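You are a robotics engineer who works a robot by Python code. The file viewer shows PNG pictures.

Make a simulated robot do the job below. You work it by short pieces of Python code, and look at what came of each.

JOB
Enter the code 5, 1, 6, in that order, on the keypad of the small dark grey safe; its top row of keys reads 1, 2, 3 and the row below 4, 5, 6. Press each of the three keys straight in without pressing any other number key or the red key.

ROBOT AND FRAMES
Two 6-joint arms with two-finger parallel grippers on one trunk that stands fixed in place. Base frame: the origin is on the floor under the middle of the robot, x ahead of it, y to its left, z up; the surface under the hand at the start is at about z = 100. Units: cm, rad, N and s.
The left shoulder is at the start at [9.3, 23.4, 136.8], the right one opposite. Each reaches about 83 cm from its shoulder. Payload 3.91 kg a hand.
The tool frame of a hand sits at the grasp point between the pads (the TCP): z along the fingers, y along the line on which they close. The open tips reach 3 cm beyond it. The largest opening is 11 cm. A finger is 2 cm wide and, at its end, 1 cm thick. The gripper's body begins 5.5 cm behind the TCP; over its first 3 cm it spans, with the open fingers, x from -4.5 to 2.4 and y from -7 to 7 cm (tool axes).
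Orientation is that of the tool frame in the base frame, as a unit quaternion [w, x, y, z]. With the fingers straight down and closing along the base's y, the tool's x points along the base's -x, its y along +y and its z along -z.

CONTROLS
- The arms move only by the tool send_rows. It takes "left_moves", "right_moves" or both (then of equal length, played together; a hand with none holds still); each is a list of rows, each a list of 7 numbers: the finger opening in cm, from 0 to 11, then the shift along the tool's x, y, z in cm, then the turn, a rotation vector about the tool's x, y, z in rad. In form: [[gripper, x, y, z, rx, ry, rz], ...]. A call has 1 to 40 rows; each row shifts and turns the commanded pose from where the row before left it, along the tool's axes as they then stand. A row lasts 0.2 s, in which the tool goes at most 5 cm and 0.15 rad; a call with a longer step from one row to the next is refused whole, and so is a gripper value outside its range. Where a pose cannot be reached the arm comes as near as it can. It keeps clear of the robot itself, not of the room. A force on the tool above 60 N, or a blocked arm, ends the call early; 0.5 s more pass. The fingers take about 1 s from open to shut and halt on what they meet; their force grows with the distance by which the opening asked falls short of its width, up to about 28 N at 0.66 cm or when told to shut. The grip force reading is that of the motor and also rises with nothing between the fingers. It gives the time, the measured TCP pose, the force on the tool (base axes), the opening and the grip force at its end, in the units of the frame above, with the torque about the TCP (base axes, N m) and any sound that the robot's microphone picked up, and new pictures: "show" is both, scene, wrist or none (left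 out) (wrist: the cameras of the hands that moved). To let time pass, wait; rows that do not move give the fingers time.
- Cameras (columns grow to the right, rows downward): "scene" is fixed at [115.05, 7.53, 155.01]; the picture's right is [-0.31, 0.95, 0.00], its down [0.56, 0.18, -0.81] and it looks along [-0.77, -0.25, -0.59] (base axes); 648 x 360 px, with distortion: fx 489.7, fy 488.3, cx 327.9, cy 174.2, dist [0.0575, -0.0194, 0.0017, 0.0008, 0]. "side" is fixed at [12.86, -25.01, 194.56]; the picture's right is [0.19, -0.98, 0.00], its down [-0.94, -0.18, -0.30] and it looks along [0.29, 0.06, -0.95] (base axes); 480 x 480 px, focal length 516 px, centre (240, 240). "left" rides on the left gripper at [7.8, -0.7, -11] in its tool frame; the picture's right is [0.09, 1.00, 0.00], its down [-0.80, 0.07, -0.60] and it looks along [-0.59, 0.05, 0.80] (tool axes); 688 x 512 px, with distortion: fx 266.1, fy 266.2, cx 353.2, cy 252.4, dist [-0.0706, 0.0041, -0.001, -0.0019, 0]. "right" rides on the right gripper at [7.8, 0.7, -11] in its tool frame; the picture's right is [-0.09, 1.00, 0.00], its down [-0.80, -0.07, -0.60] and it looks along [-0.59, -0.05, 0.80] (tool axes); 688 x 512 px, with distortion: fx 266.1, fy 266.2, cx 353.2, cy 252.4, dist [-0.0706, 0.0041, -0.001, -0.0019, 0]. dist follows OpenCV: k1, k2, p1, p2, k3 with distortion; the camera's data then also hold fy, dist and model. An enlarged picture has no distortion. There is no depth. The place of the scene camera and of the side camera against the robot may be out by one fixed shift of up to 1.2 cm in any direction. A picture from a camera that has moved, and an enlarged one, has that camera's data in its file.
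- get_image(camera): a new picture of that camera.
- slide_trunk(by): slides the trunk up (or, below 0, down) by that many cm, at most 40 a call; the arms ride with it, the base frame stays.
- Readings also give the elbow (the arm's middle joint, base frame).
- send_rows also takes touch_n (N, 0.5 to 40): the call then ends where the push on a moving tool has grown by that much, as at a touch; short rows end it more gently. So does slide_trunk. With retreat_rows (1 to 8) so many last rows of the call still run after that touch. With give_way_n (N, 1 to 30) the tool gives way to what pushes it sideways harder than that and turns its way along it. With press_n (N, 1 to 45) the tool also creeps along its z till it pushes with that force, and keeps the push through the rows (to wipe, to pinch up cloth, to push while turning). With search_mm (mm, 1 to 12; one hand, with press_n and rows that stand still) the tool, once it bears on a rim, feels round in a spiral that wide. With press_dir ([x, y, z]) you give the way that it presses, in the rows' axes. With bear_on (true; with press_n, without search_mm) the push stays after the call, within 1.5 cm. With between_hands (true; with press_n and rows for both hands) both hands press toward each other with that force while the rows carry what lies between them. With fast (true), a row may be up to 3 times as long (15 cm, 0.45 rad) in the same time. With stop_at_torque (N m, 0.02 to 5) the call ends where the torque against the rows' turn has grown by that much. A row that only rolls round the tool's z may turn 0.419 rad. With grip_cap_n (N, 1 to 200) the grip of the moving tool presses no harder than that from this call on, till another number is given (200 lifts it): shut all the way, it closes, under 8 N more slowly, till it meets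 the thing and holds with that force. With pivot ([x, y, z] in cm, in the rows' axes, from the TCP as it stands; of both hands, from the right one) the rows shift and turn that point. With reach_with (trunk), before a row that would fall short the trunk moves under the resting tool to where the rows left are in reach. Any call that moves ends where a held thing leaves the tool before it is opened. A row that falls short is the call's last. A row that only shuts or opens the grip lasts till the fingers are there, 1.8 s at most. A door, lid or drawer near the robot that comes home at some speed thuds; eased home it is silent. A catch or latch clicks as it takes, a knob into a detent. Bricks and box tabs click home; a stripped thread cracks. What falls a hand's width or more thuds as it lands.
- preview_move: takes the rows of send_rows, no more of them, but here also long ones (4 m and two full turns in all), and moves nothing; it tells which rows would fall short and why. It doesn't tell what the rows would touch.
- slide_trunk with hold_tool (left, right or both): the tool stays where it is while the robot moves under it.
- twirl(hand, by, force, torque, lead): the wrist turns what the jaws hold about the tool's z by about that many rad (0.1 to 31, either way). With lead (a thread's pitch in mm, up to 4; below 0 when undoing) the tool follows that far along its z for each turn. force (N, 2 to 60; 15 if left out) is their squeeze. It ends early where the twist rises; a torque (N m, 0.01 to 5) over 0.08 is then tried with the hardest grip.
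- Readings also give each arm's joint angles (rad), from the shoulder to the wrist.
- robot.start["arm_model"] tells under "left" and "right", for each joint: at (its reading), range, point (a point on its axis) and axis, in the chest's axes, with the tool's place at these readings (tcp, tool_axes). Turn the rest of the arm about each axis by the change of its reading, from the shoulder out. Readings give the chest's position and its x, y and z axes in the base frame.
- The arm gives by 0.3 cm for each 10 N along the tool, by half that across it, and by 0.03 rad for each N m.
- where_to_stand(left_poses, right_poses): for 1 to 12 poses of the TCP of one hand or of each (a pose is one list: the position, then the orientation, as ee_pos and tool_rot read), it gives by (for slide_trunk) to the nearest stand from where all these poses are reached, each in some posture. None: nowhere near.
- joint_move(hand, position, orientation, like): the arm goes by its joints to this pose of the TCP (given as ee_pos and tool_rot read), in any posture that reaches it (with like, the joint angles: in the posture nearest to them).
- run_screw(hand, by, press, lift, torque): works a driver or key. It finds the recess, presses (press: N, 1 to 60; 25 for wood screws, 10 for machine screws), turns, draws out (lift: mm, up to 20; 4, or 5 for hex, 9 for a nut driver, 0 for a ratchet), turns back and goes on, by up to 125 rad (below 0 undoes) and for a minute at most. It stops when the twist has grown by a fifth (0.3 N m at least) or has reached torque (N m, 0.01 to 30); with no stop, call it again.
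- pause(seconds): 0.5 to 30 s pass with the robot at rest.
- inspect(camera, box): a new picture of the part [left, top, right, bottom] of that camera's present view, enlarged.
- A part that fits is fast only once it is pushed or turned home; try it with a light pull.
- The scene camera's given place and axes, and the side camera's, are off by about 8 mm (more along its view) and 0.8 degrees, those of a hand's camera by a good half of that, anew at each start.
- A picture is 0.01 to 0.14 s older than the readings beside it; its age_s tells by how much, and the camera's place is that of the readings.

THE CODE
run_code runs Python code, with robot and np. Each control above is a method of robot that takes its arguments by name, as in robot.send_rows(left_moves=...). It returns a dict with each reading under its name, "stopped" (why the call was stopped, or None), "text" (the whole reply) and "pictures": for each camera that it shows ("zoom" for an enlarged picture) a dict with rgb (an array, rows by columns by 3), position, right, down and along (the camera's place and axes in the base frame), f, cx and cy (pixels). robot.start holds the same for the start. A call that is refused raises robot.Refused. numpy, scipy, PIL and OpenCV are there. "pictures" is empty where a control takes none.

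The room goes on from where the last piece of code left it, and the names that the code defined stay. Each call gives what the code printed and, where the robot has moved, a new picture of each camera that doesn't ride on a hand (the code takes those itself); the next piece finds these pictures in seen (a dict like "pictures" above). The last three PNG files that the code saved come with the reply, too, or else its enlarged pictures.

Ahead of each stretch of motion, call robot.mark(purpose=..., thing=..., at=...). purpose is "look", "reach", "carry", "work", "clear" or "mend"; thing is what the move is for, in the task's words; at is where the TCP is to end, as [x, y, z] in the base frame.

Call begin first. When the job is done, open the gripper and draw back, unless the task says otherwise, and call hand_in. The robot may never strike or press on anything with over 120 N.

Request:
begin()

```text
The code runs in /workdir/runs/start0.
time_s: 0.0
left_ee_pos: [64.18, 23.34, 103.15]
left_tool_rot: [-0.001, -0.001, 1.0, 0.002]
left_force: [0.8, 0.0, -0.7]
left_wrist_torque: [-0.04, -0.01, -0.03]
left_finger_gap: 11.0
left_gripper_force: 0.1
left_joint angles: [0.81, 0.183, 0.0, 1.126, 0.216, -1.913, 0.124]
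left_elbow: [35.88, 26.35, 114.02]
right_ee_pos: [25.84, -78.74, 108.82]
right_tool_rot: [0.0, 0.0, 1.0, 0.001]
right_force: [0.6, -0.5, -0.2]
right_wrist_torque: [-0.01, -0.02, -0.02]
right_finger_gap: 11.01
right_gripper_force: 0.2
right_joint angles: [-0.372, 1.56, 0.0, 0.967, 1.789, -1.279, -0.731]
right_elbow: [6.17, -58.61, 136.15]
trunk travel left (down, up): [-85.8, 8.2]
chest position: [0.47, -0.34, 136.3]
chest axes: [[1.0, 0.0, -0.0035], [0.0, 1.0, 0.0023], [0.0035, -0.0023, 1.0]]
at 0 s; pictures: scene, side
```

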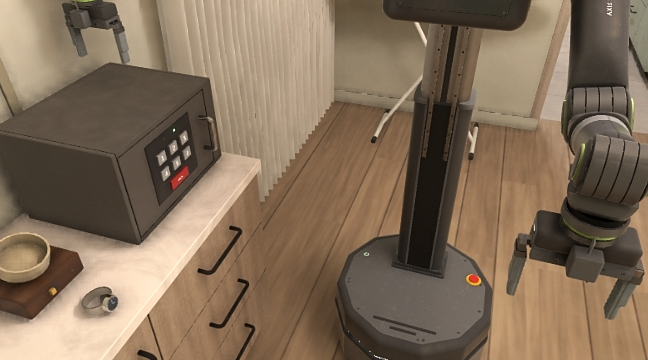

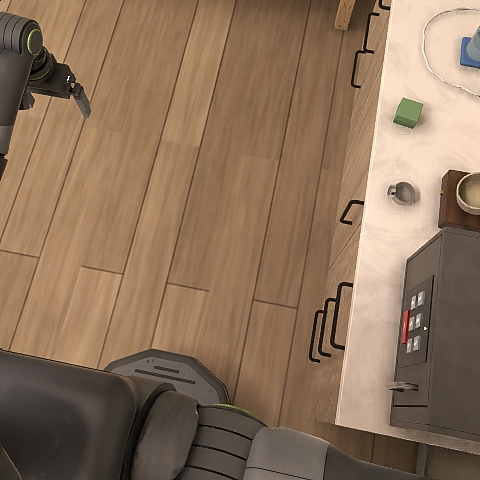

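```python
from PIL import Image
import cv2
print(robot.start.keys())
print(robot.start['arm_model'])
a=robot.inspect(camera='scene',box=[130,95,238,215])
b=robot.inspect(camera='side',box=[370,260,470,400])
for n,r in (('a',a),('b',b)):
    p=r['pictures']['zoom']; print({k:v for k,v in p.items() if k!='rgb'},p['rgb'].shape)
    Image.fromarray(p['rgb']).save(n+'.png')
c=robot.get_image(camera='right')
p=c['pictures']['right']; print({k:v for k,v in p.items() if k!='rgb'},p['rgb'].shape)
Image.fromarray(p['rgb']).save('c.png')
```

```text
dict_keys(['stopped', 'text', 'time_s', 'left_ee_pos', 'left_tool_rot', 'left_force', 'left_wrist_torque', 'left_finger_gap', 'left_gripper_force', 'left_joint angles', 'left_elbow', 'right_ee_pos', 'right_tool_rot', 'right_force', 'right_wrist_torque', 'right_finger_gap', 'right_gripper_force', 'right_joint angles', 'right_elbow', 'trunk travel left (down, up)', 'chest position', 'chest axes', 'pictures', 'arm_model'])
{'left': {'at': [0.80913, 0.18239, 0.0, 1.12591, 0.21694, -1.91358, 0.12427], 'range': [[-1.15192, 2.96706], [-0.40143, 2.56563], [0.0, 0.0], [0.03491, 2.51327], [-2.86234, 2.86234], [-2.00713, 2.00713], [-3.00197, 3.00197]], 'point': [[7.53, 16.82, 0.01], [8.78, 23.68, 0.51], [16.39, 24.77, -6.64], [35.51, 26.95, -21.93], [44.88, 26.21, -20.6], [63.27, 23.93, -13.85], [63.3, 23.91, -19.35]], 'axis': [[0.0008, -0.9695, -0.2452], [0.6877, -0.1774, 0.704], [0.0, 0.0, 0.0], [-0.0482, -0.9787, -0.1996], [-0.9325, 0.1157, -0.3421], [-0.1241, -0.9923, 0.0028], [-0.006, 0.0035, 1.0]], 'slides': [False, False, False, False, False, False, False], 'tcp': [63.38, 23.86, -32.85], 'tool_axes': [[-1.0, 0.0001, -0.006], [0.0001, 1.0, -0.0035], [0.006, -0.0035, -1.0]]}, 'right': {'at': [-0.37193, 1.5612, 0.0, 0.96639, 1.78879, -1.27863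, -0.73129], 'range': [[-1.15192, 2.96706], [-0.40143, 2.56563], [0.0, 0.0], [0.03491, 2.51327], [-2.86234, 2.86234], [-2.00713, 2.00713], [-3.00197, 3.00197]], 'point': [[7.53, -16.18, 0.08], [6.9, -23.16, 0.21], [5.92, -33.61, 0.31], [5.5, -58.18, -0.16], [10.91, -65.66, -2.36], [25.0, -78.29, -7.91], [25.04, -78.31, -13.41]], 'axis': [[-0.0009, -0.9683, 0.2496], [-0.9328, 0.0907, 0.3488], [0.0, 0.0, 0.0], [0.3481, -0.0238, 0.9372], [0.7145, -0.6405, -0.2816], [-0.6679, -0.7443, -0.0016], [0.006, -0.0032, -1.0]], 'slides': [False, False, False, False, False, False, False], 'tcp': [25.12, -78.35, -26.91], 'tool_axes': [[-1.0, 0.0001, -0.006], [0.0001, 1.0, -0.0032], [0.006, -0.0032, -1.0]]}}
{'position': array([115.05,   7.53, 155.01]), 'right': array([-0.3088,  0.9511,  0.    ]), 'down': array([ 0.562 ,  0.1825, -0.8068]), 'along': array([-0.7673, -0.2491, -0.5909]), 'f': 1465.3, 'cx': 751.9, 'cy': 237.1, 'age_s': 0.082} (359, 648, 3)
{'position': array([ 12.86, -25.01, 194.56]), 'right': array([ 0.1914, -0.9815,  0.    ]), 'down': array([-0.9366, -0.1827, -0.299 ]), 'along': array([ 0.2935,  0.0572, -0.9543]), 'f': 1767.9, 'cx': -342.9, 'cy': -68.6, 'age_s': 0.111} (480, 480, 3)
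{'position': array([ 18.08, -78.14, 119.79]), 'right': array([8.91e-02, 9.96e-01, 6.00e-04]), 'down': array([ 0.8019, -0.0722,  0.5932]), 'along': array([ 0.5909, -0.0523, -0.8051]), 'f': 266.1, 'cx': 353.2, 'cy': 252.4, 'fy': 266.2, 'dist': array([-0.0706,  0.0041, -0.001 , -0.0019,  0.    ]), 'model': 'radial', 'age_s': 0.038} (512, 688, 3)
at 0 s; pictures: a.png, b.png, c.png
```

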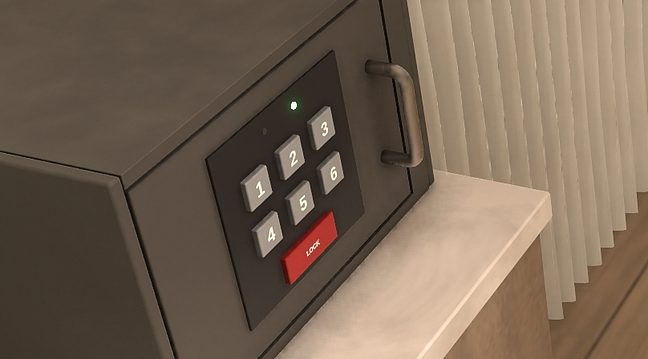

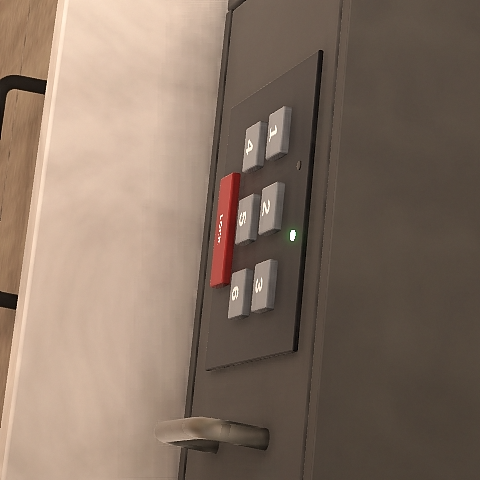

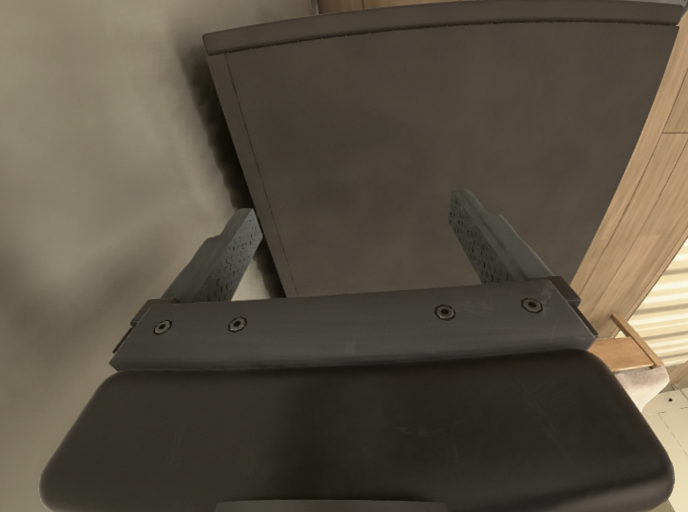

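```python
def ray(p,u,v):
    if 'dist' in p and p.get('dist') is not None:
        K=np.array([[p['f'],0,p['cx']],[0,p.get('fy',p['f']),p['cy']],[0,0,1]])
        x,y=cv2.undistortPoints(np.array([[[u,v]]],float),K,np.array(p['dist'],float))[0,0]
    else:
        x=(u-p['cx'])/p['f']; y=(v-p['cy'])/p['f']
    d=np.array(p['along'])+x*np.array(p['right'])+y*np.array(p['down'])
    return np.array(p['position'],float),d/np.linalg.norm(d)
def tri(rays):
    A=np.zeros((3,3));b=np.zeros(3)
    for o,d in rays:
        M=np.eye(3)-np.outer(d,d);A+=M;b+=M@o
    X=np.linalg.solve(A,b)
    return X,[float(np.linalg.norm(np.cross(X-o,d))) for o,d in rays]
def proj(p,X):
    d=np.array(X,float)-np.array(p['position'])
    x=d@np.array(p['right'])/(d@np.array(p['along']));y=d@np.array(p['down'])/(d@np.array(p['along']))
    if p.get('dist') is not None:
        k1,k2,p1,p2,k3=p['dist'];r2=x*x+y*y;s=1+k1*r2+k2*r2*r2+k3*r2**3
        x,y=x*s+2*p1*x*y+p2*(r2+2*x*x),y*s+p1*(r2+2*y*y)+2*p2*x*y
    return np.array([p['cx']+p['f']*x,p['cy']+p.get('fy',p['f'])*y])
A=a['pictures']['zoom'];B=b['pictures']['zoom']
pts={'1':((260,189),(273,131)),'2':((293,159),(266,208)),'3':((325,128),(258,285)),'4':((271,235),(248,146)),'5':((303,203),(242,219)),'6':((333,173),(234,293)),'L':((313,248),(220,229)),'led':((293.5,105),(292.5,235))}
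for k,(u,v) in pts.items():
    X,e=tri([ray(A,*u),ray(B,*v)]);print(k,X.round(2),np.round(e,2))
S=robot.start['pictures']['scene'];D=robot.start['pictures']['side']
for k,(u,v) in {'topfrontL':((118,156),(443,229)),'topfrontR':((209,78),(429,429))}.items():
    X,e=tri([ray(S,*u),ray(D,*v)]);print(k,X.round(2),np.round(e,2))
a2=robot.inspect(camera='scene',box=[130,130,220,195])
b2=robot.inspect(camera='side',box=[378,282,458,362])
for n,r in (('a',a2),('b',b2)):
    p=r['pictures']['zoom']; print({k:v for k,v in p.items() if k!='rgb'},p['rgb'].shape)
    Image.fromarray(p['rgb']).resize((p['rgb'].shape[1]*2,p['rgb'].shape[0]*2),Image.LANCZOS).save(n+'.png')
Image.fromarray(S['rgb']).resize((1296,720),Image.LANCZOS).save('s.png')
```

```text
1 [ 39.15 -56.52  92.21] [0.12 0.12]
2 [ 34.59 -56.56  92.09] [0.13 0.13]
3 [ 30.06 -56.43  92.28] [0.15 0.15]
4 [ 39.09 -56.52  87.83] [0.07 0.07]
5 [ 34.56 -56.53  87.86] [0.11 0.11]
6 [ 30.08 -56.47  87.91] [0.1 0.1]
L [ 34.58 -56.54  83.38] [0.13 0.13]
led [ 32.58 -57.    95.78] [0.13 0.13]
topfrontL [ 51.23 -56.97 100.56] [0.32 0.32]
topfrontR [ 14.53 -57.26 100.9 ] [0.29 0.29]
{'position': array([115.05,   7.53, 155.01]), 'right': array([-0.3088,  0.9511,  0.    ]), 'down': array([ 0.562 ,  0.1825, -0.8068]), 'along': array([-0.7673, -0.2491, -0.5909]), 'f': 2705.0, 'cx': 1163.6, 'cy': 244.4, 'age_s': 0.082} (359, 648, 3)
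{'position': array([ 12.86, -25.01, 194.56]), 'right': array([ 0.1914, -0.9815,  0.    ]), 'down': array([-0.9366, -0.1827, -0.299 ]), 'along': array([ 0.2935,  0.0572, -0.9543]), 'f': 3093.8, 'cx': -828.0, 'cy': -252.0, 'age_s': 0.111} (480, 480, 3)
at 0 s; pictures: a.png, b.png, s.png
```

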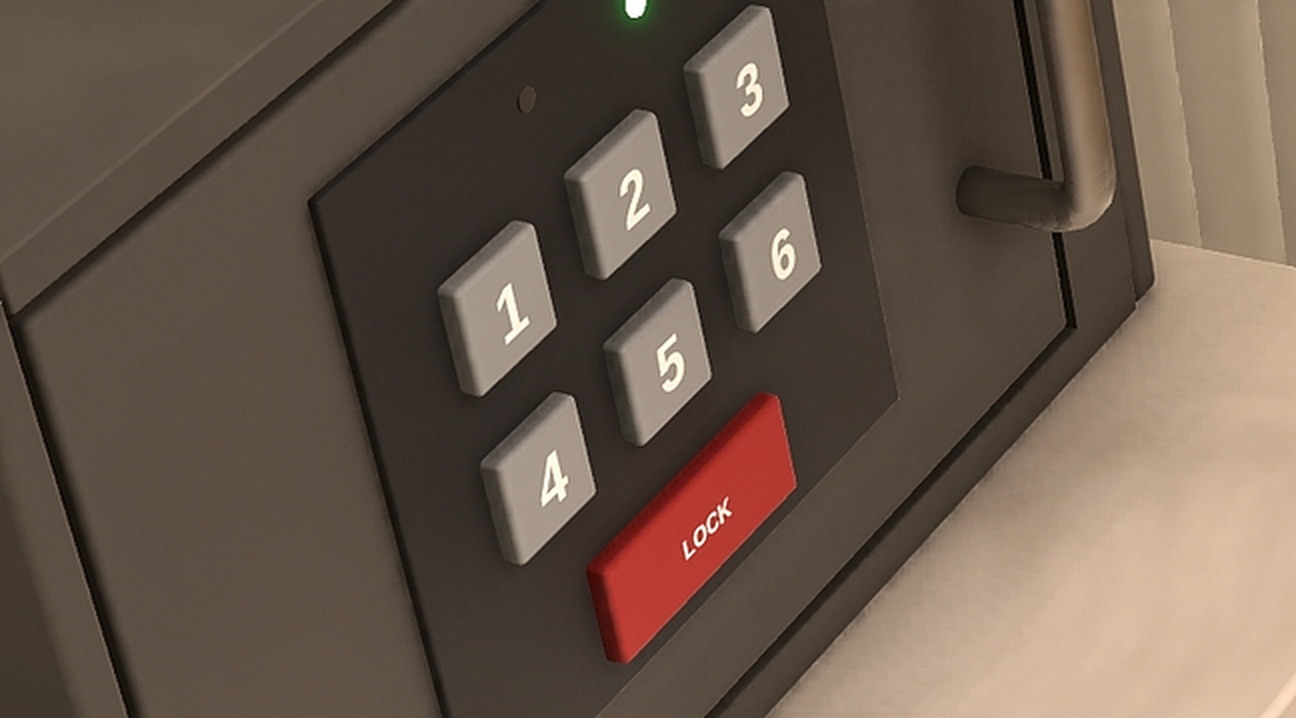

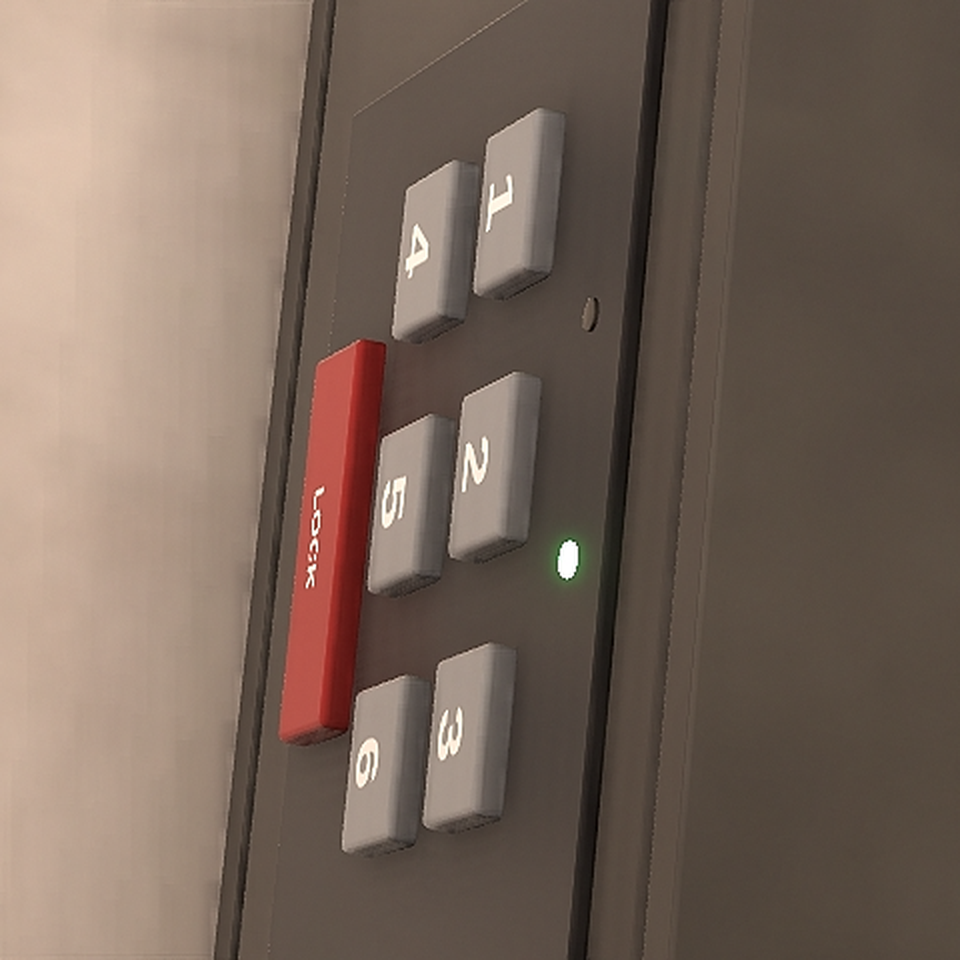

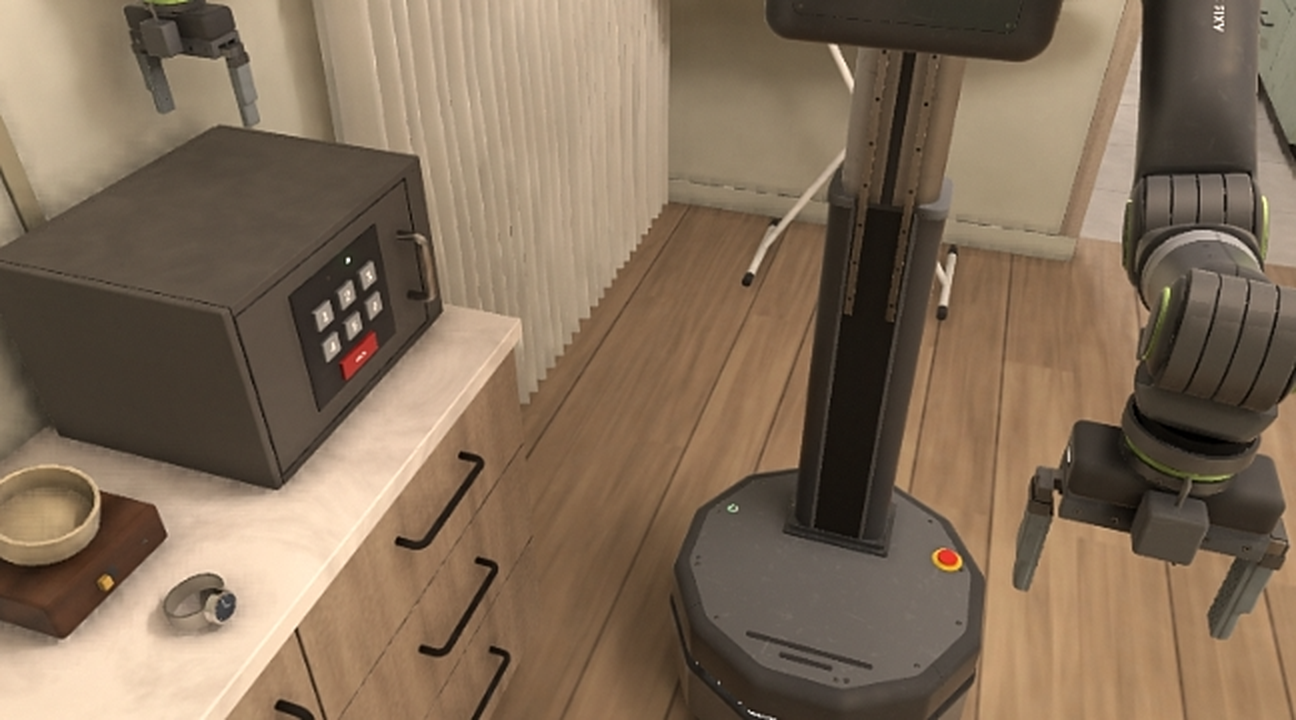

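```python
from scipy.spatial.transform import Rotation as Rot, Slerp
def q2R(q): return Rot.from_quat([q[1],q[2],q[3],q[0]])
def R2q(R): x,y,z,w=R.as_quat(); return [float(w),float(x),float(y),float(z)]
def mkrows(p0,R0,poses):
    rows=[];p=np.array(p0,float);R=R0
    for g,pp,RR in poses:
        d=R.inv().apply(np.array(pp)-p); rv=(R.inv()*RR).as_rotvec()
        rows.append([float(g),*map(float,d),*map(float,rv)]);p=np.array(pp,float);R=RR
    return rows
def onplane(r,ax,val):
    o,d=r;return o+d*(val-o[ax])/d[ax]
print('safe bottom',onplane(ray(S,279/2,488/2),1,-57), onplane(ray(S,442/2,312/2),1,-57))
print('handle',tri([ray(A,400,72),ray(B,205,428)]))
p0=np.array(robot.start['right_ee_pos']);R0=q2R(robot.start['right_tool_rot'])
for s in (-1,1): print('tip',proj(S,p0+R0.apply([0,6*s,3]))*2)
pl=np.array(robot.start['left_ee_pos']);Rl=q2R(robot.start['left_tool_rot'])
for s in (-1,1): print('tipL',proj(S,pl+Rl.apply([0,6*s,3]))*2,proj(D,pl+Rl.apply([0,6*s,3])))
Rg=Rot.from_matrix(np.array([[0,0,1],[-1,0,0],[0,-1,0]]).T)
print(R2q(Rg),(R0.inv()*Rg).magnitude())
keys={'5':np.array([34.56,-56.5,87.87]),'1':np.array([39.1,-56.5,92.2]),'6':np.array([30.07,-56.5,87.87])}
ps=[list(map(float,k+[0,dy,0]))+R2q(Rg) for k in keys.values() for dy in (2,6,11)]
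print(robot.where_to_stand(right_poses=ps)['text'])
def bez(P,t):
    P=[np.array(p,float) for p in P]
    while len(P)>1: P=[(1-t)*a+t*b for a,b in zip(P,P[1:])]
    return P[0]
pre=keys['5']+[0,10,0]
N=24
sl=Slerp([0,1],Rot.concatenate([R0,Rg]))
def ease(t): return 0.5*t+0.5*(3*t*t-2*t**3)
poses=[]
for i in range(1,N+1):
    t=ease(i/N)
    poses.append((max(0,11*(1-i/12)),bez([p0,[29,-60,113],[34.5,-40,110],pre],t),sl(t)))
rows=mkrows(p0,R0,poses)
for g,p,R in poses: print(round(g,1),p.round(1),(p+R.apply([0,0,3])).round(1),(p+R.apply([0,0,-19])).round(1))
print(np.abs(np.array(rows)).max(0))
print(robot.preview_move(right_moves=rows)['text'])
```

```text
safe bottom [ 52.29159336 -57.          77.39237304] [ 14.58369458 -57.          76.85973205]
handle (array([ 21.5933064 , -54.06669421,  93.23994766]), [0.05506138834807668, 0.05506138834807961])
tip [159.90015881 124.74727709]
tip [245.13673303 137.95524423]
tipL [1015.68803843  599.15129025] [ 87.84574345 107.86915237]
tipL [1208.82399793  645.63617245] [32.61023826 98.23754008]
[0.5, 0.5, -0.5, 0.5] 2.0955501871900832
by: -10.0
10.1 [ 26.1 -77.4 109.1] [ 26.  -77.5 106.1] [ 26.6 -76.9 128.1]
9.2 [ 26.3 -75.8 109.4] [ 26.2 -76.  106.4] [ 27.5 -74.7 128.3]
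8.2 [ 26.7 -74.  109.7] [ 26.4 -74.3 106.7] [ 28.5 -72.  128.5]
7.3 [ 27.1 -72.  110. ] [ 26.7 -72.4 107.1] [ 29.6 -69.1 128.6]
6.4 [ 27.5 -69.7 110.2] [ 27.  -70.4 107.3] [ 30.8 -65.8 128.5]
5.5 [ 28.  -67.4 110.4] [ 27.4 -68.2 107.6] [ 32.  -62.3 128.3]
4.6 [ 28.5 -65.  110.4] [ 27.8 -65.9 107.7] [ 33.1 -58.7 127.8]
3.7 [ 29.1 -62.5 110.3] [ 28.2 -63.7 107.7] [ 34.3 -54.9 127. ]
2.8 [ 29.6 -60.  110.1] [ 28.7 -61.4 107.6] [ 35.3 -51.2 125.9]
1.8 [ 30.2 -57.6 109.7] [ 29.3 -59.2 107.3] [ 36.3 -47.5 124.6]
0.9 [ 30.8 -55.3 109. ] [ 29.8 -57.1 106.9] [ 37.1 -43.9 122.9]
0 [ 31.4 -53.2 108.2] [ 30.4 -55.2 106.2] [ 37.7 -40.5 120.9]
0 [ 31.9 -51.2 107.2] [ 30.9 -53.4 105.4] [ 38.2 -37.4 118.6]
0 [ 32.4 -49.5 105.9] [ 31.5 -51.9 104.3] [ 38.5 -34.7 116.1]
0 [ 32.9 -48.1 104.5] [ 32.  -50.6 103.1] [ 38.6 -32.3 113.3]
0 [ 33.3 -47.  102.8] [ 32.5 -49.6 101.6] [ 38.5 -30.3 110.4]
0 [ 33.6 -46.1 101. ] [ 32.9 -48.9 100. ] [ 38.3 -28.8 107.3]
0 [ 33.9 -45.6  99.1] [ 33.3 -48.4  98.3] [ 37.9 -27.7 104.2]
0 [ 34.1 -45.3  97.1] [ 33.6 -48.2  96.5] [ 37.4 -27.  101.1]
0 [ 34.3 -45.3  95.1] [ 33.9 -48.2  94.6] [ 36.9 -26.7  98. ]
0 [ 34.4 -45.4  93. ] [ 34.1 -48.4  92.7] [ 36.3 -26.6  95.1]
0 [ 34.5 -45.7  91.1] [ 34.3 -48.7  90.9] [ 35.7 -26.8  92.4]
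0 [ 34.5 -46.1  89.4] [ 34.5 -49.1  89.3] [ 35.1 -27.1  89.9]
0 [ 34.6 -46.5  87.9] [ 34.6 -49.5  87.9] [ 34.6 -27.5  87.9]
[10.08333333  2.00587793  2.14880906  0.94024835  0.06296827  0.06296827
  0.06284246]
right hand would fall short: row 4, 5, 6, 7, 13, 14, 15, 16, 17, 18, 19, 20, 21, 22, 23, 24 (row 4: the arm can't take that pose from this posture; short by 2.0 cm and 0.07 rad; another posture of the arm reaches the last pose; with reach_with the robot looks for a place from which the rows are in reach)
at 0 s; pictures: scene, side
```

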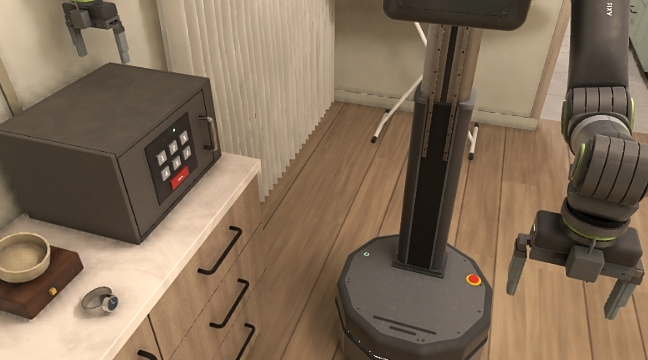

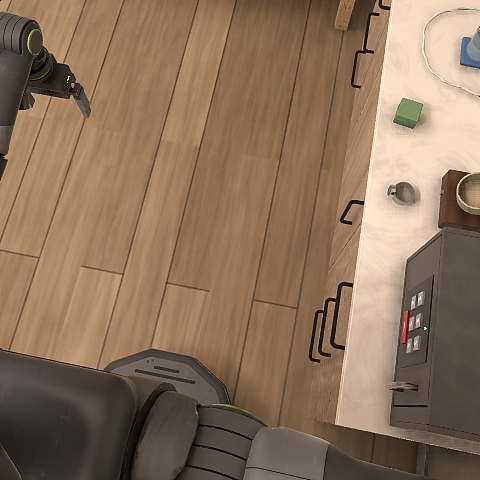

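```python
from scipy.optimize import least_squares
AM=robot.start['arm_model']
CP=np.array(robot.start['chest position']);CA=np.array(robot.start['chest axes']).T
def fk(q,hand='right',dz=0,full=False):
    m=AM[hand];R=np.eye(3);t=np.zeros(3);P=[]
    for i in range(7):
        pt=np.array(m['point'][i]);P.append(CP+[0,0,dz]+CA@(R@pt+t))
        ax=np.array(m['axis'][i])
        if not ax.any(): continue
        Ri=Rot.from_rotvec(ax/np.linalg.norm(ax)*(q[i]-m['at'][i])).as_matrix()
        t=R@(pt-Ri@pt)+t;R=R@Ri
    p=CP+[0,0,dz]+CA@(R@np.array(m['tcp'])+t);RR=Rot.from_matrix(CA@R@np.array(m['tool_axes']).T)
    return (p,RR,np.array(P)) if full else (p,RR)
idx=[0,1,3,4,5,6]
def ik(p,R,q0,hand='right',dz=0):
    rg=np.array(AM[hand]['range'])[idx]
    def f(x):
        q=np.zeros(7);q[idx]=x;pp,RR=fk(q,hand,dz)
        return np.r_[pp-p,20*(R.inv()*RR).as_rotvec()]
    s=least_squares(f,np.clip(np.array(q0)[idx],rg[:,0]+1e-4,rg[:,1]-1e-4),bounds=(rg[:,0],rg[:,1]),max_nfev=60)
    q=np.zeros(7);q[idx]=s.x;return q,np.linalg.norm(s.fun)
q0=np.array(robot.start['right_joint angles'])
print(fk(q0,full=True))
rng=np.random.default_rng(0)
rg=np.array(AM['right']['range'])
for dz in (0,-10,-20,-30):
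    sols=[]
    for k in range(14):
        q,e=ik(keys['5']+[0,4,0],Rg,rng.uniform(rg[:,0],rg[:,1]),dz=dz)
        if e<0.05 and not any(np.abs(q-s).max()<0.05 for s in sols): sols.append(q)
    print(dz)
    for s in sols: print('  ',s.round(2),fk(s,dz=dz,full=True)[2][3].round(1))
q=q0
for g,p,R in poses:
    q,e=ik(p,R,q);print(q.round(2),round(e,2))
```

```text
(array([ 25.48176884, -78.58105652, 109.05704813]), Rotation.from_matrix(array([[-9.99997032e-01,  3.21081546e-04,  2.41494837e-03],
                            [ 3.23084469e-04,  9.99999604e-01,  8.29041176e-04],
                            [-2.41468123e-03,  8.29818949e-04, -9.99996740e-01]])), array([[  8.00028   , -16.520184  , 136.316431  ],
       [  7.370622  , -23.5004721 , 136.43262469],
       [  6.38637019, -33.95035213, 136.50029845],
       [  5.95393465, -58.51848082, 135.94777569],
       [ 11.35733821, -65.98972875, 133.70198502],
       [ 25.42987963, -78.59761498, 128.05761038],
       [ 25.45016326, -78.59545298, 122.55741815]]))
0
   [-0.02  0.2   0.    1.14 -1.39 -1.48 -1.13] [  9.3 -30.6 102. ]
-10
   [-0.11  0.25  0.    1.59 -1.32 -1.55 -1.48] [  5.9 -32.3  92.5]
   [-0.11  0.25  0.    1.59  1.82  1.55  1.66] [  5.9 -32.3  92.5]
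-20
   [-0.11  0.35  0.    1.92 -1.24 -1.66 -1.79] [  5.9 -35.4  83.4]
   [-0.11  0.35  0.    1.92  1.91  1.66  1.35] [  5.9 -35.4  83.4]
-30
   [-0.02  0.5   0.    2.17  2.    1.84  1.06] [  9.1 -40.4  75.6]
   [-0.02  0.5   0.    2.17 -1.14 -1.84 -2.08] [  9.1 -40.4  75.6]
[-0.41  1.59  0.    1.05  1.77 -1.25 -0.67] 0.0
[-0.52  1.66  0.    1.17  1.8  -1.18 -0.6 ] 0.0
[-0.66  1.76  0.    1.28  1.85 -1.07 -0.54] 0.0
[-0.77  1.87  0.    1.38  1.87 -0.99 -0.46] 0.29
[-0.72  1.87  0.    1.49  1.71 -1.05 -0.33] 0.49
[-0.67  1.87  0.    1.62  1.57 -1.12 -0.21] 0.3
[-0.79  2.02  0.    1.72  1.57 -1.02 -0.09] 0.0
[-0.92  2.2   0.    1.8   1.57 -0.92  0.03] 0.0
[-1.01  2.37  0.    1.87  1.56 -0.87  0.15] 0.0
[-1.09  2.55  0.    1.92  1.56 -0.82  0.26] 0.0
[-1.07  2.57  0.    2.    1.45 -0.84  0.33] 2.12
[-1.06  2.57  0.    2.07  1.35 -0.86  0.38] 4.59
[-1.05  2.57  0.    2.12  1.24 -0.87  0.42] 7.06
[-1.06  2.57  0.    2.17  1.13 -0.89  0.45] 9.48
[-1.08  2.57  0.    2.2   1.02 -0.9   0.47] 11.82
[-1.12  2.57  0.    2.23  0.9  -0.92  0.49] 14.04
[-1.15  2.57  0.    2.24  0.79 -0.94  0.49] 16.11
[-1.15  2.57  0.    2.25  0.75 -0.95  0.44] 18.08
[-1.15  2.57  0.    2.25  0.72 -0.95  0.38] 19.99
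[-1.15  2.57  0.    2.25  0.69 -0.95  0.32] 21.83
[-1.15  2.57  0.    2.24  0.67 -0.95  0.26] 23.57
[-1.15  2.57  0.    2.24  0.66 -0.94  0.2 ] 25.2
[-1.15  2.57  0.    2.23  0.65 -0.93  0.15] 26.67
[-1.15  2.57  0.    2.22  0.64 -0.92  0.1 ] 27.95
at 0 s; pictures: none, as the robot has not moved
```

```python
for dys in ((2,),(2,5),(2,5,7),(2,5,9)):
    ps=[list(map(float,k+[0,dy,0]))+R2q(Rg) for k in keys.values() for dy in dys]
    print(dys,robot.where_to_stand(right_poses=ps)['text'])
for k in keys:
    for dy in (2,5,8,10):
        q,e=ik(keys[k]+[0,dy,0],Rg,[-0.02,0.2,0,1.14,-1.39,-1.48,-1.13]);print(k,dy,q.round(2),round(e,2))
def boxd(P,lo,hi): return np.linalg.norm(np.maximum(0,np.maximum(np.array(lo)-P,P-np.array(hi))),axis=-1).min()
def handpts(g): return np.array([[x,s*(g/2+1),z] for x in(-1,1) for s in(-1,1) for z in(3,0,-3)]+[[x,y,z] for x in(-4.5,3) for y in(-8,0,8) for z in(-5.5,-9,-13)]+[[10,y,z] for y in(-2,3) for z in(-9,-14)])
pre=keys['5']+[0,8,0]
q1,_=ik(pre,Rg,[-0.02,0.2,0,1.14,-1.39,-1.48,-1.13])
for t in np.linspace(0,1,21):
    p,R=fk(q0+(q1-q0)*t);H=p+R.apply(handpts(max(0,11*(1-2*t))))
    print(round(t,2),p.round(1),R.apply([0,0,1]).round(2),round(boxd(H,[14,-88,77],[52.5,-56.5,101]),1))
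```

```text
(2,) by: -10.0
(2, 5) by: -10.0
(2, 5, 7) by: -10.0
(2, 5, 9) by: -10.0
5 2 [-0.01  0.24  0.    1.11 -1.35 -1.46 -1.11] 0.0
5 5 [-0.02  0.18  0.    1.15 -1.41 -1.49 -1.13] 0.0
5 8 [-0.03  0.12  0.    1.17 -1.46 -1.52 -1.15] 0.0
5 10 [-0.03  0.08  0.    1.19 -1.5  -1.53 -1.16] 0.0
1 2 [ 0.06  0.26  0.    1.2  -1.32 -1.49 -1.27] 0.0
1 5 [ 0.05  0.2   0.    1.23 -1.38 -1.52 -1.29] 0.0
1 8 [ 0.05  0.14  0.    1.26 -1.44 -1.54 -1.3 ] 0.0
1 10 [ 0.04  0.09  0.    1.27 -1.48 -1.55 -1.31] 0.0
6 2 [-0.13  0.24  0.    1.23 -1.35 -1.46 -1.11] 0.0
6 5 [-0.14  0.18  0.    1.26 -1.41 -1.48 -1.13] 0.0
6 8 [-0.15  0.11  0.    1.29 -1.48 -1.5  -1.14] 0.0
6 10 [-0.15  0.07  0.    1.3  -1.52 -1.52 -1.15] 0.0
0.0 [ 25.5 -78.6 109.1] [ 0.  0. -1.] 5.0
0.05 [ 23.2 -78.8 105.8] [-0.09 -0.04 -1.  ] 1.5
0.1 [ 21.1 -78.8 102.7] [-0.17 -0.08 -0.98] 0.0
0.15 [ 19.3 -78.7  99.8] [-0.24 -0.13 -0.96] 0.0
0.2 [ 17.8 -78.3  97.1] [-0.31 -0.18 -0.93] 0.0
0.25 [ 16.6 -77.9  94.7] [-0.37 -0.24 -0.9 ] 0.0
0.3 [ 15.8 -77.3  92.4] [-0.41 -0.3  -0.86] 0.0
0.35 [ 15.3 -76.5  90.4] [-0.45 -0.36 -0.82] 0.0
0.4 [ 15.2 -75.5  88.6] [-0.47 -0.43 -0.77] 0.0
0.45 [ 15.5 -74.4  87. ] [-0.48 -0.5  -0.72] 0.0
0.5 [ 16.1 -73.2  85.6] [-0.48 -0.57 -0.67] 0.0
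0.55 [ 17.  -71.7  84.5] [-0.47 -0.64 -0.61] 0.0
0.6 [ 18.3 -70.   83.7] [-0.44 -0.71 -0.55] 0.0
0.65 [ 19.8 -68.2  83.1] [-0.41 -0.77 -0.49] 0.0
0.7 [ 21.6 -66.   82.8] [-0.36 -0.83 -0.43] 0.0
0.75 [ 23.5 -63.7  82.9] [-0.31 -0.88 -0.37] 0.0
0.8 [ 25.6 -61.1  83.2] [-0.25 -0.92 -0.3 ] 0.0
0.85 [ 27.9 -58.3  83.9] [-0.19 -0.95 -0.23] 0.0
0.9 [ 30.1 -55.3  84.9] [-0.12 -0.98 -0.16] 0.0
0.95 [ 32.4 -52.   86.2] [-0.06 -0.99 -0.08] 1.4
1.0 [ 34.6 -48.5  87.9] [ 0. -1. -0.] 5.0
at 0 s; pictures: scene, side
```

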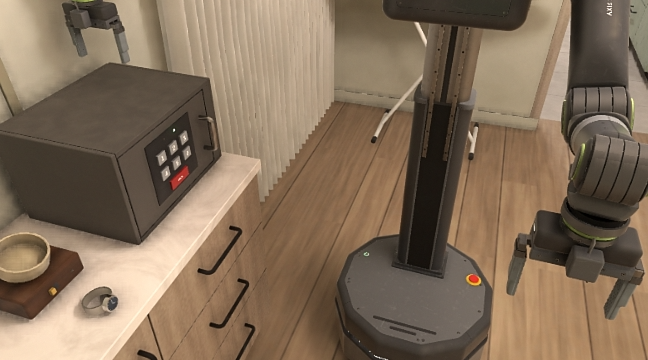

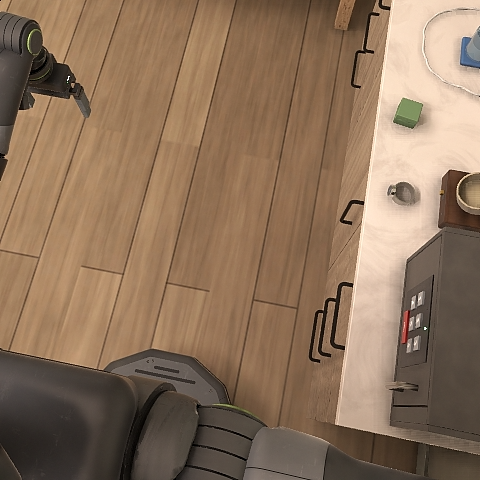

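```python
from math import comb
def bz(C,t):
    n=len(C)-1;return sum(comb(n,i)*t**i*(1-t)**(n-i)*C[i] for i in range(n+1))
def sdf(P,lo,hi):
    d=np.maximum(np.array(lo)-P,P-np.array(hi));return (np.linalg.norm(np.maximum(d,0),axis=-1)+np.minimum(d.max(-1),0))
T=np.linspace(0,1,21)
def ctrl(x):
    C=[q0]
    for r in x.reshape(-1,6):
        q=np.zeros(7);q[idx]=r;C.append(q)
    return C+[q1]
def cost(x):
    C=ctrl(x);res=[];prev=None
    for t in T:
        q=bz(C,t);p,R,J=fk(q,full=True);H=p+R.apply(handpts(max(0,11*(1-2*t))))
        res+= [5*max(0,5-sdf(H,[14,-88,0],[52.5,-56.5,101]).min()), 5*max(0,5-sdf(H,[18,-57,80],[24,-53,95]).min()),5*max(0,-87-H[:,1].min())]
        res+=list(50*np.maximum(0,np.maximum(rg[idx,0]+0.15-q[idx],q[idx]-rg[idx,1]+0.15)))
        if prev is not None:
            res+=list(p-prev[0])+list(20*(prev[1].inv()*R).as_rotvec())+list(12*(q-prev[2]))
        prev=(p,R,q)
    return np.array(res)
x0=np.array([(q0+(q1-q0)*t+np.array([0.3,-0.2,0,0.9,0,0,0]))[idx] for t in (0.25,0.5,0.75)]).ravel()
s=least_squares(cost,x0,max_nfev=40)
C=ctrl(s.x)
for t in T:
    q=bz(C,t);p,R,J=fk(q,full=True);H=p+R.apply(handpts(max(0,11*(1-2*t))))
    print(round(t,2),q.round(2),p.round(1),R.apply([0,0,1]).round(2),round(boxd(H,[14,-88,77],[52.5,-56.5,101]),1),J[3].round(0))
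N=26
off=p0-fk(q0)[0]
poses=[]
for i in range(1,N+1):
    t=ease(i/N);p,R=fk(bz(C,t));poses.append((max(0,11*(1-i/12)),p+off*(1-t),R))
rows=mkrows(p0,R0,poses)
r_=np.array(rows);print(np.linalg.norm(r_[:,1:4],axis=1).max(),np.linalg.norm(r_[:,4:],axis=1).max(),np.linalg.norm(r_[:,1:4],axis=1).sum(),np.linalg.norm(r_[:,4:],axis=1).sum())
ext=[(0,keys[k]+[0,dy,0],Rg) for k in '516' for dy in (5,2,5)]+[(0,keys['6']+[0,12,0],Rg)]
print(robot.preview_move(right_moves=mkrows(p0,R0,poses+ext))['text'])
```

```text
0.0 [-0.37  1.56  0.    0.97  1.79 -1.28 -0.73] [ 25.5 -78.6 109.1] [ 0.  0. -1.] 5.0 [  6. -59. 136.]
0.05 [-0.32  1.57  0.    1.08  1.63 -1.32 -0.65] [ 27.8 -77.1 109.8] [-0.06 -0.07 -1.  ] 5.4 [  7. -59. 136.]
0.1 [-0.26  1.55  0.    1.21  1.46 -1.37 -0.59] [ 29.7 -75.3 110.1] [-0.11 -0.15 -0.98] 5.4 [  7. -59. 135.]
0.15 [-0.2   1.52  0.    1.33  1.29 -1.45 -0.56] [ 31.3 -73.4 110.2] [-0.15 -0.24 -0.96] 5.2 [  8. -59. 134.]
0.2 [-0.15  1.46  0.    1.45  1.11 -1.53 -0.55] [ 32.9 -71.4 110.2] [-0.16 -0.35 -0.93] 5.1 [  8. -58. 132.]
0.25 [-0.1   1.4   0.    1.57  0.93 -1.61 -0.56] [ 34.5 -69.3 110.1] [-0.14 -0.45 -0.88] 5.0 [  8. -58. 130.]
0.3 [-0.06  1.32  0.    1.68  0.75 -1.68 -0.59] [ 36.2 -66.9 110.1] [-0.09 -0.54 -0.84] 5.0 [  9. -57. 127.]
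0.35 [-0.03  1.22  0.    1.79  0.57 -1.75 -0.63] [ 37.8 -64.4 110. ] [-0.02 -0.62 -0.79] 5.0 [  9. -56. 124.]
0.4 [-0.01  1.12  0.    1.88  0.39 -1.8  -0.7 ] [ 39.1 -61.7 109.9] [ 0.05 -0.68 -0.74] 5.2 [ 10. -55. 121.]
0.45 [ 0.01  1.01  0.    1.96  0.21 -1.84 -0.78] [ 40.  -59.  109.7] [ 0.12 -0.72 -0.69] 5.3 [ 10. -53. 118.]
0.5 [ 0.02  0.89  0.    2.02  0.03 -1.86 -0.87] [ 40.6 -56.5 109.4] [ 0.17 -0.75 -0.64] 5.4 [ 11. -51. 114.]
0.55 [ 0.02  0.77  0.    2.06 -0.14 -1.87 -0.97] [ 40.7 -54.2 108.9] [ 0.2  -0.77 -0.6 ] 5.0 [ 11. -48. 111.]
0.6 [ 0.01  0.66  0.    2.08 -0.3  -1.86 -1.06] [ 40.5 -52.3 108. ] [ 0.21 -0.8  -0.57] 4.9 [ 10. -45. 109.]
0.65 [ 0.    0.54  0.    2.08 -0.47 -1.83 -1.16] [ 40.  -50.8 106.8] [ 0.19 -0.82 -0.53] 5.0 [ 10. -42. 106.]
0.7 [-0.01  0.43  0.    2.05 -0.62 -1.79 -1.24] [ 39.3 -49.7 105.3] [ 0.16 -0.85 -0.5 ] 4.9 [  9. -38. 105.]
0.75 [-0.03  0.33  0.    1.99 -0.77 -1.75 -1.31] [ 38.5 -48.8 103.3] [ 0.11 -0.89 -0.45] 4.9 [  9. -35. 103.]
0.8 [-0.04  0.25  0.    1.9  -0.92 -1.69 -1.36] [ 37.8 -48.1 100.8] [ 0.05 -0.92 -0.4 ] 5.2 [  8. -32. 102.]
0.85 [-0.06  0.18  0.    1.78 -1.06 -1.63 -1.37] [ 37.1 -47.5  98. ] [ 0.01 -0.95 -0.32] 5.7 [  8. -30. 102.]
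0.9 [-0.06  0.13  0.    1.61 -1.2  -1.58 -1.35] [ 36.4 -47.2  94.8] [-0.02 -0.97 -0.23] 6.1 [  8. -28. 102.]
0.95 [-0.05  0.11  0.    1.42 -1.33 -1.54 -1.28] [ 35.6 -47.4  91.3] [-0.03 -0.99 -0.13] 5.9 [  8. -27. 101.]
1.0 [-0.03  0.12  0.    1.17 -1.46 -1.52 -1.15] [ 34.6 -48.5  87.9] [ 0. -1. -0.] 5.0 [  9. -28. 102.]
2.808791068277978 0.13063123392701426 54.52003436536475 2.4120783983429663
every row is in reach
at 0 s; pictures: scene, side
```

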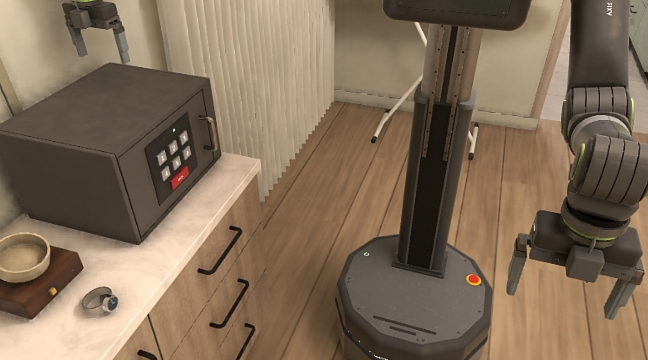

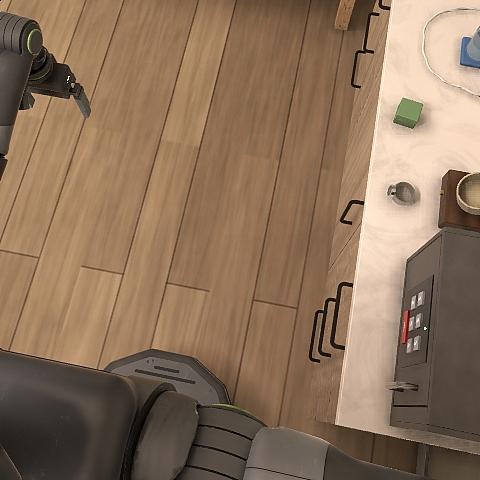

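```python
from PIL import ImageDraw
def over(r,pts,name,sc=2):
    p=r['pictures']['zoom'] if 'pictures' in r else r
    im=Image.fromarray(p['rgb']).resize((p['rgb'].shape[1]*sc,p['rgb'].shape[0]*sc),Image.LANCZOS);d=ImageDraw.Draw(im)
    for X in pts:
        u,v=proj(p,X)*sc;d.ellipse([u-3,v-3,u+3,v+3],outline='cyan');print(name,round(u),round(v))
    im.save(name);print(p['f']*sc);return p
tp=[[x,s*y,3] for s in(-1,1) for x in(-1,1) for y in(5.5,6.5)]
z1=over(robot.inspect(camera='scene',box=[50,15,158,75]),p0+R0.apply(tp),'a.png')
z2=over(robot.inspect(camera='scene',box=[490,260,634,340]),pl+Rl.apply(tp),'b.png')
z3=over(robot.inspect(camera='side',box=[20,55,100,135]),pl+Rl.apply(tp),'c.png')
```

```text
a.png 351 589
a.png 310 583
a.png 418 551
a.png 378 545
a.png 806 658
a.png 848 664
a.png 868 618
a.png 910 624
5857.2
b.png 213 417
b.png 146 401
b.png 216 320
b.png 150 305
b.png 986 598
b.png 1059 616
b.png 971 493
b.png 1043 510
4397.4
c.png 802 580
c.png 858 590
c.png 770 679
c.png 826 689
c.png 196 475
c.png 141 465
c.png 161 573
c.png 106 563
6187.6
at 0 s; pictures: a.png, b.png, c.png
```

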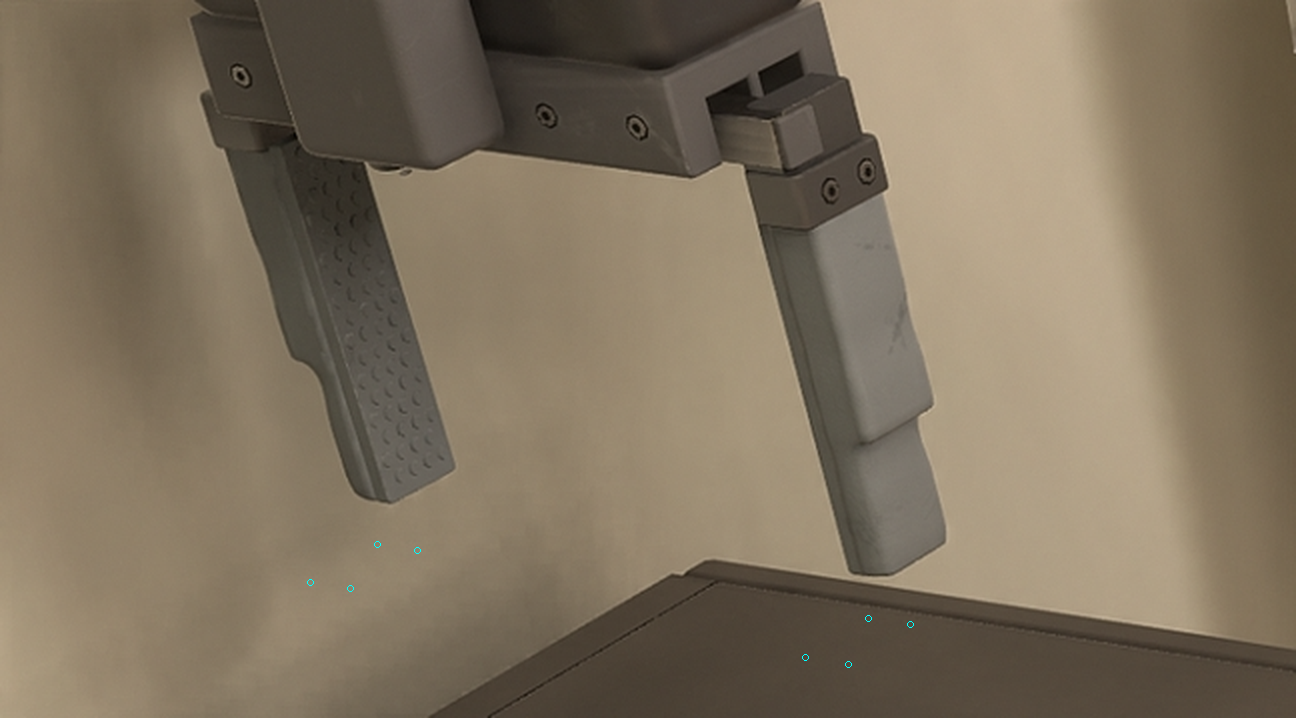

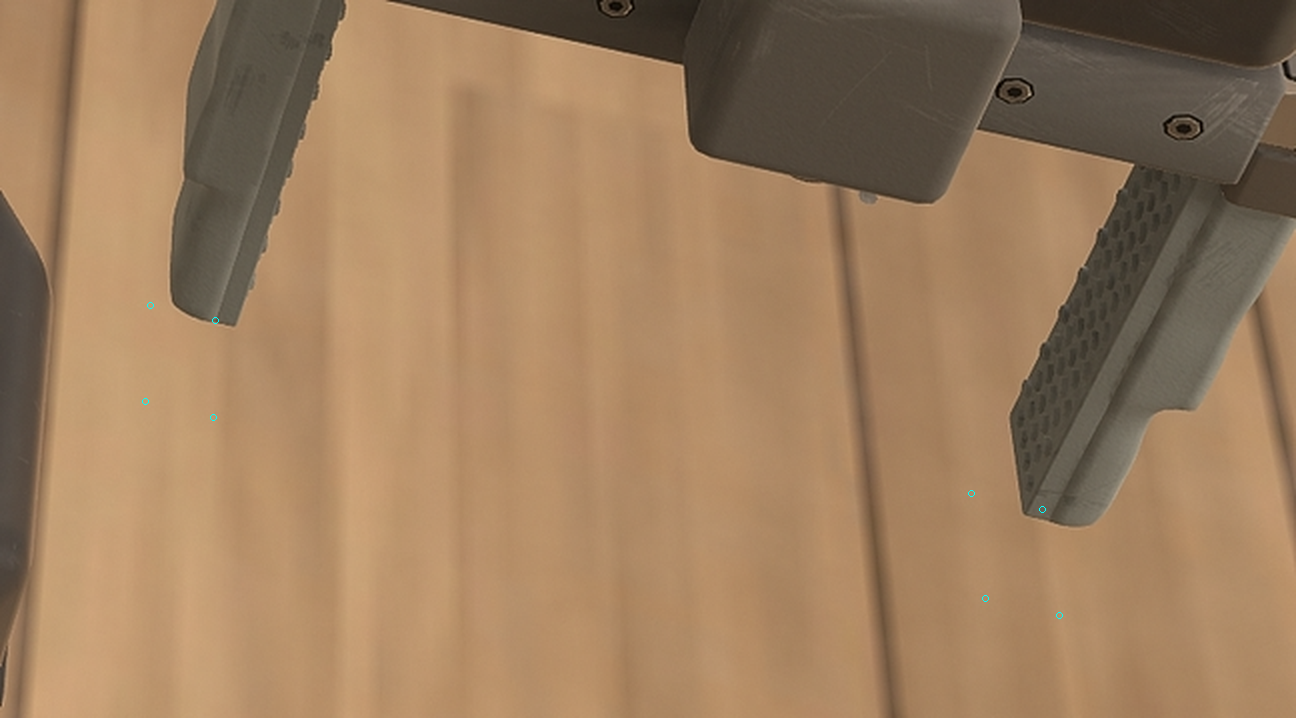

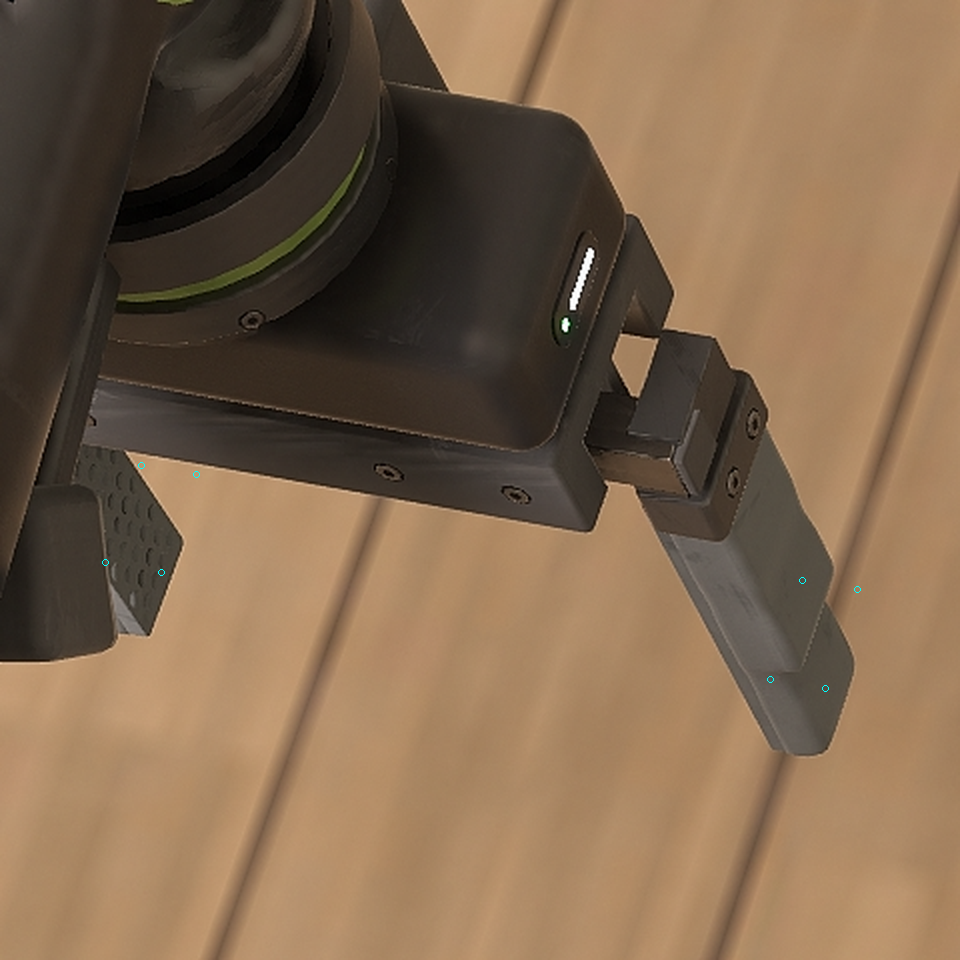

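```python
def corr(p,cam):
    p=dict(p);d={'scene':(39/5857,-85/5857),'side':(-7/6187,67/6187)}[cam]
    p['cx']+=d[0]*p['f'];p['cy']+=d[1]*p['f'];return p
K={}
for k,(u,v) in pts.items():
    X,e=tri([ray(corr(A,'scene'),*u),ray(corr(B,'side'),*v)]);print(k,X.round(2),np.round(e,2));K[k]=X
pre2=K['5']+[0,7.5,0]
poses=[]
for i in range(1,N+1):
    t=ease(i/N);p,R=fk(bz(C,t));poses.append((max(0,11*(1-i/12)),p+off*(1-t)+(pre2-pre)*t**3,R))
rows=mkrows(p0,R0,poses)
ext=[(0,K[k]+[0,dy,0],Rg) for k in '516' for dy in (5,2,5)]+[(0,K['6']+[0,12,0],Rg)]
print(robot.preview_move(right_moves=mkrows(p0,R0,poses+ext))['text'])
print(ik(K['5']+[0,2,0],Rg,q1))
```

```text
1 [ 40.56 -56.79  91.14] [0.2 0.2]
2 [ 35.96 -56.89  90.9 ] [0.19 0.19]
3 [ 31.38 -56.81  90.99] [0.18 0.18]
4 [ 40.54 -56.78  86.75] [0.14 0.14]
5 [ 35.97 -56.85  86.67] [0.16 0.16]
6 [ 31.44 -56.84  86.6 ] [0.12 0.12]
L [ 36.03 -56.85  82.18] [0.17 0.17]
led [ 33.9  -57.36  94.56] [0.19 0.19]
every row is in reach
(array([ 0.05236798,  0.24343236,  0.        ,  0.99184051, -1.35914532,
       -1.4494374 , -1.05687409]), np.float64(5.1100660540753074e-14))
at 0 s; pictures: scene, side
```

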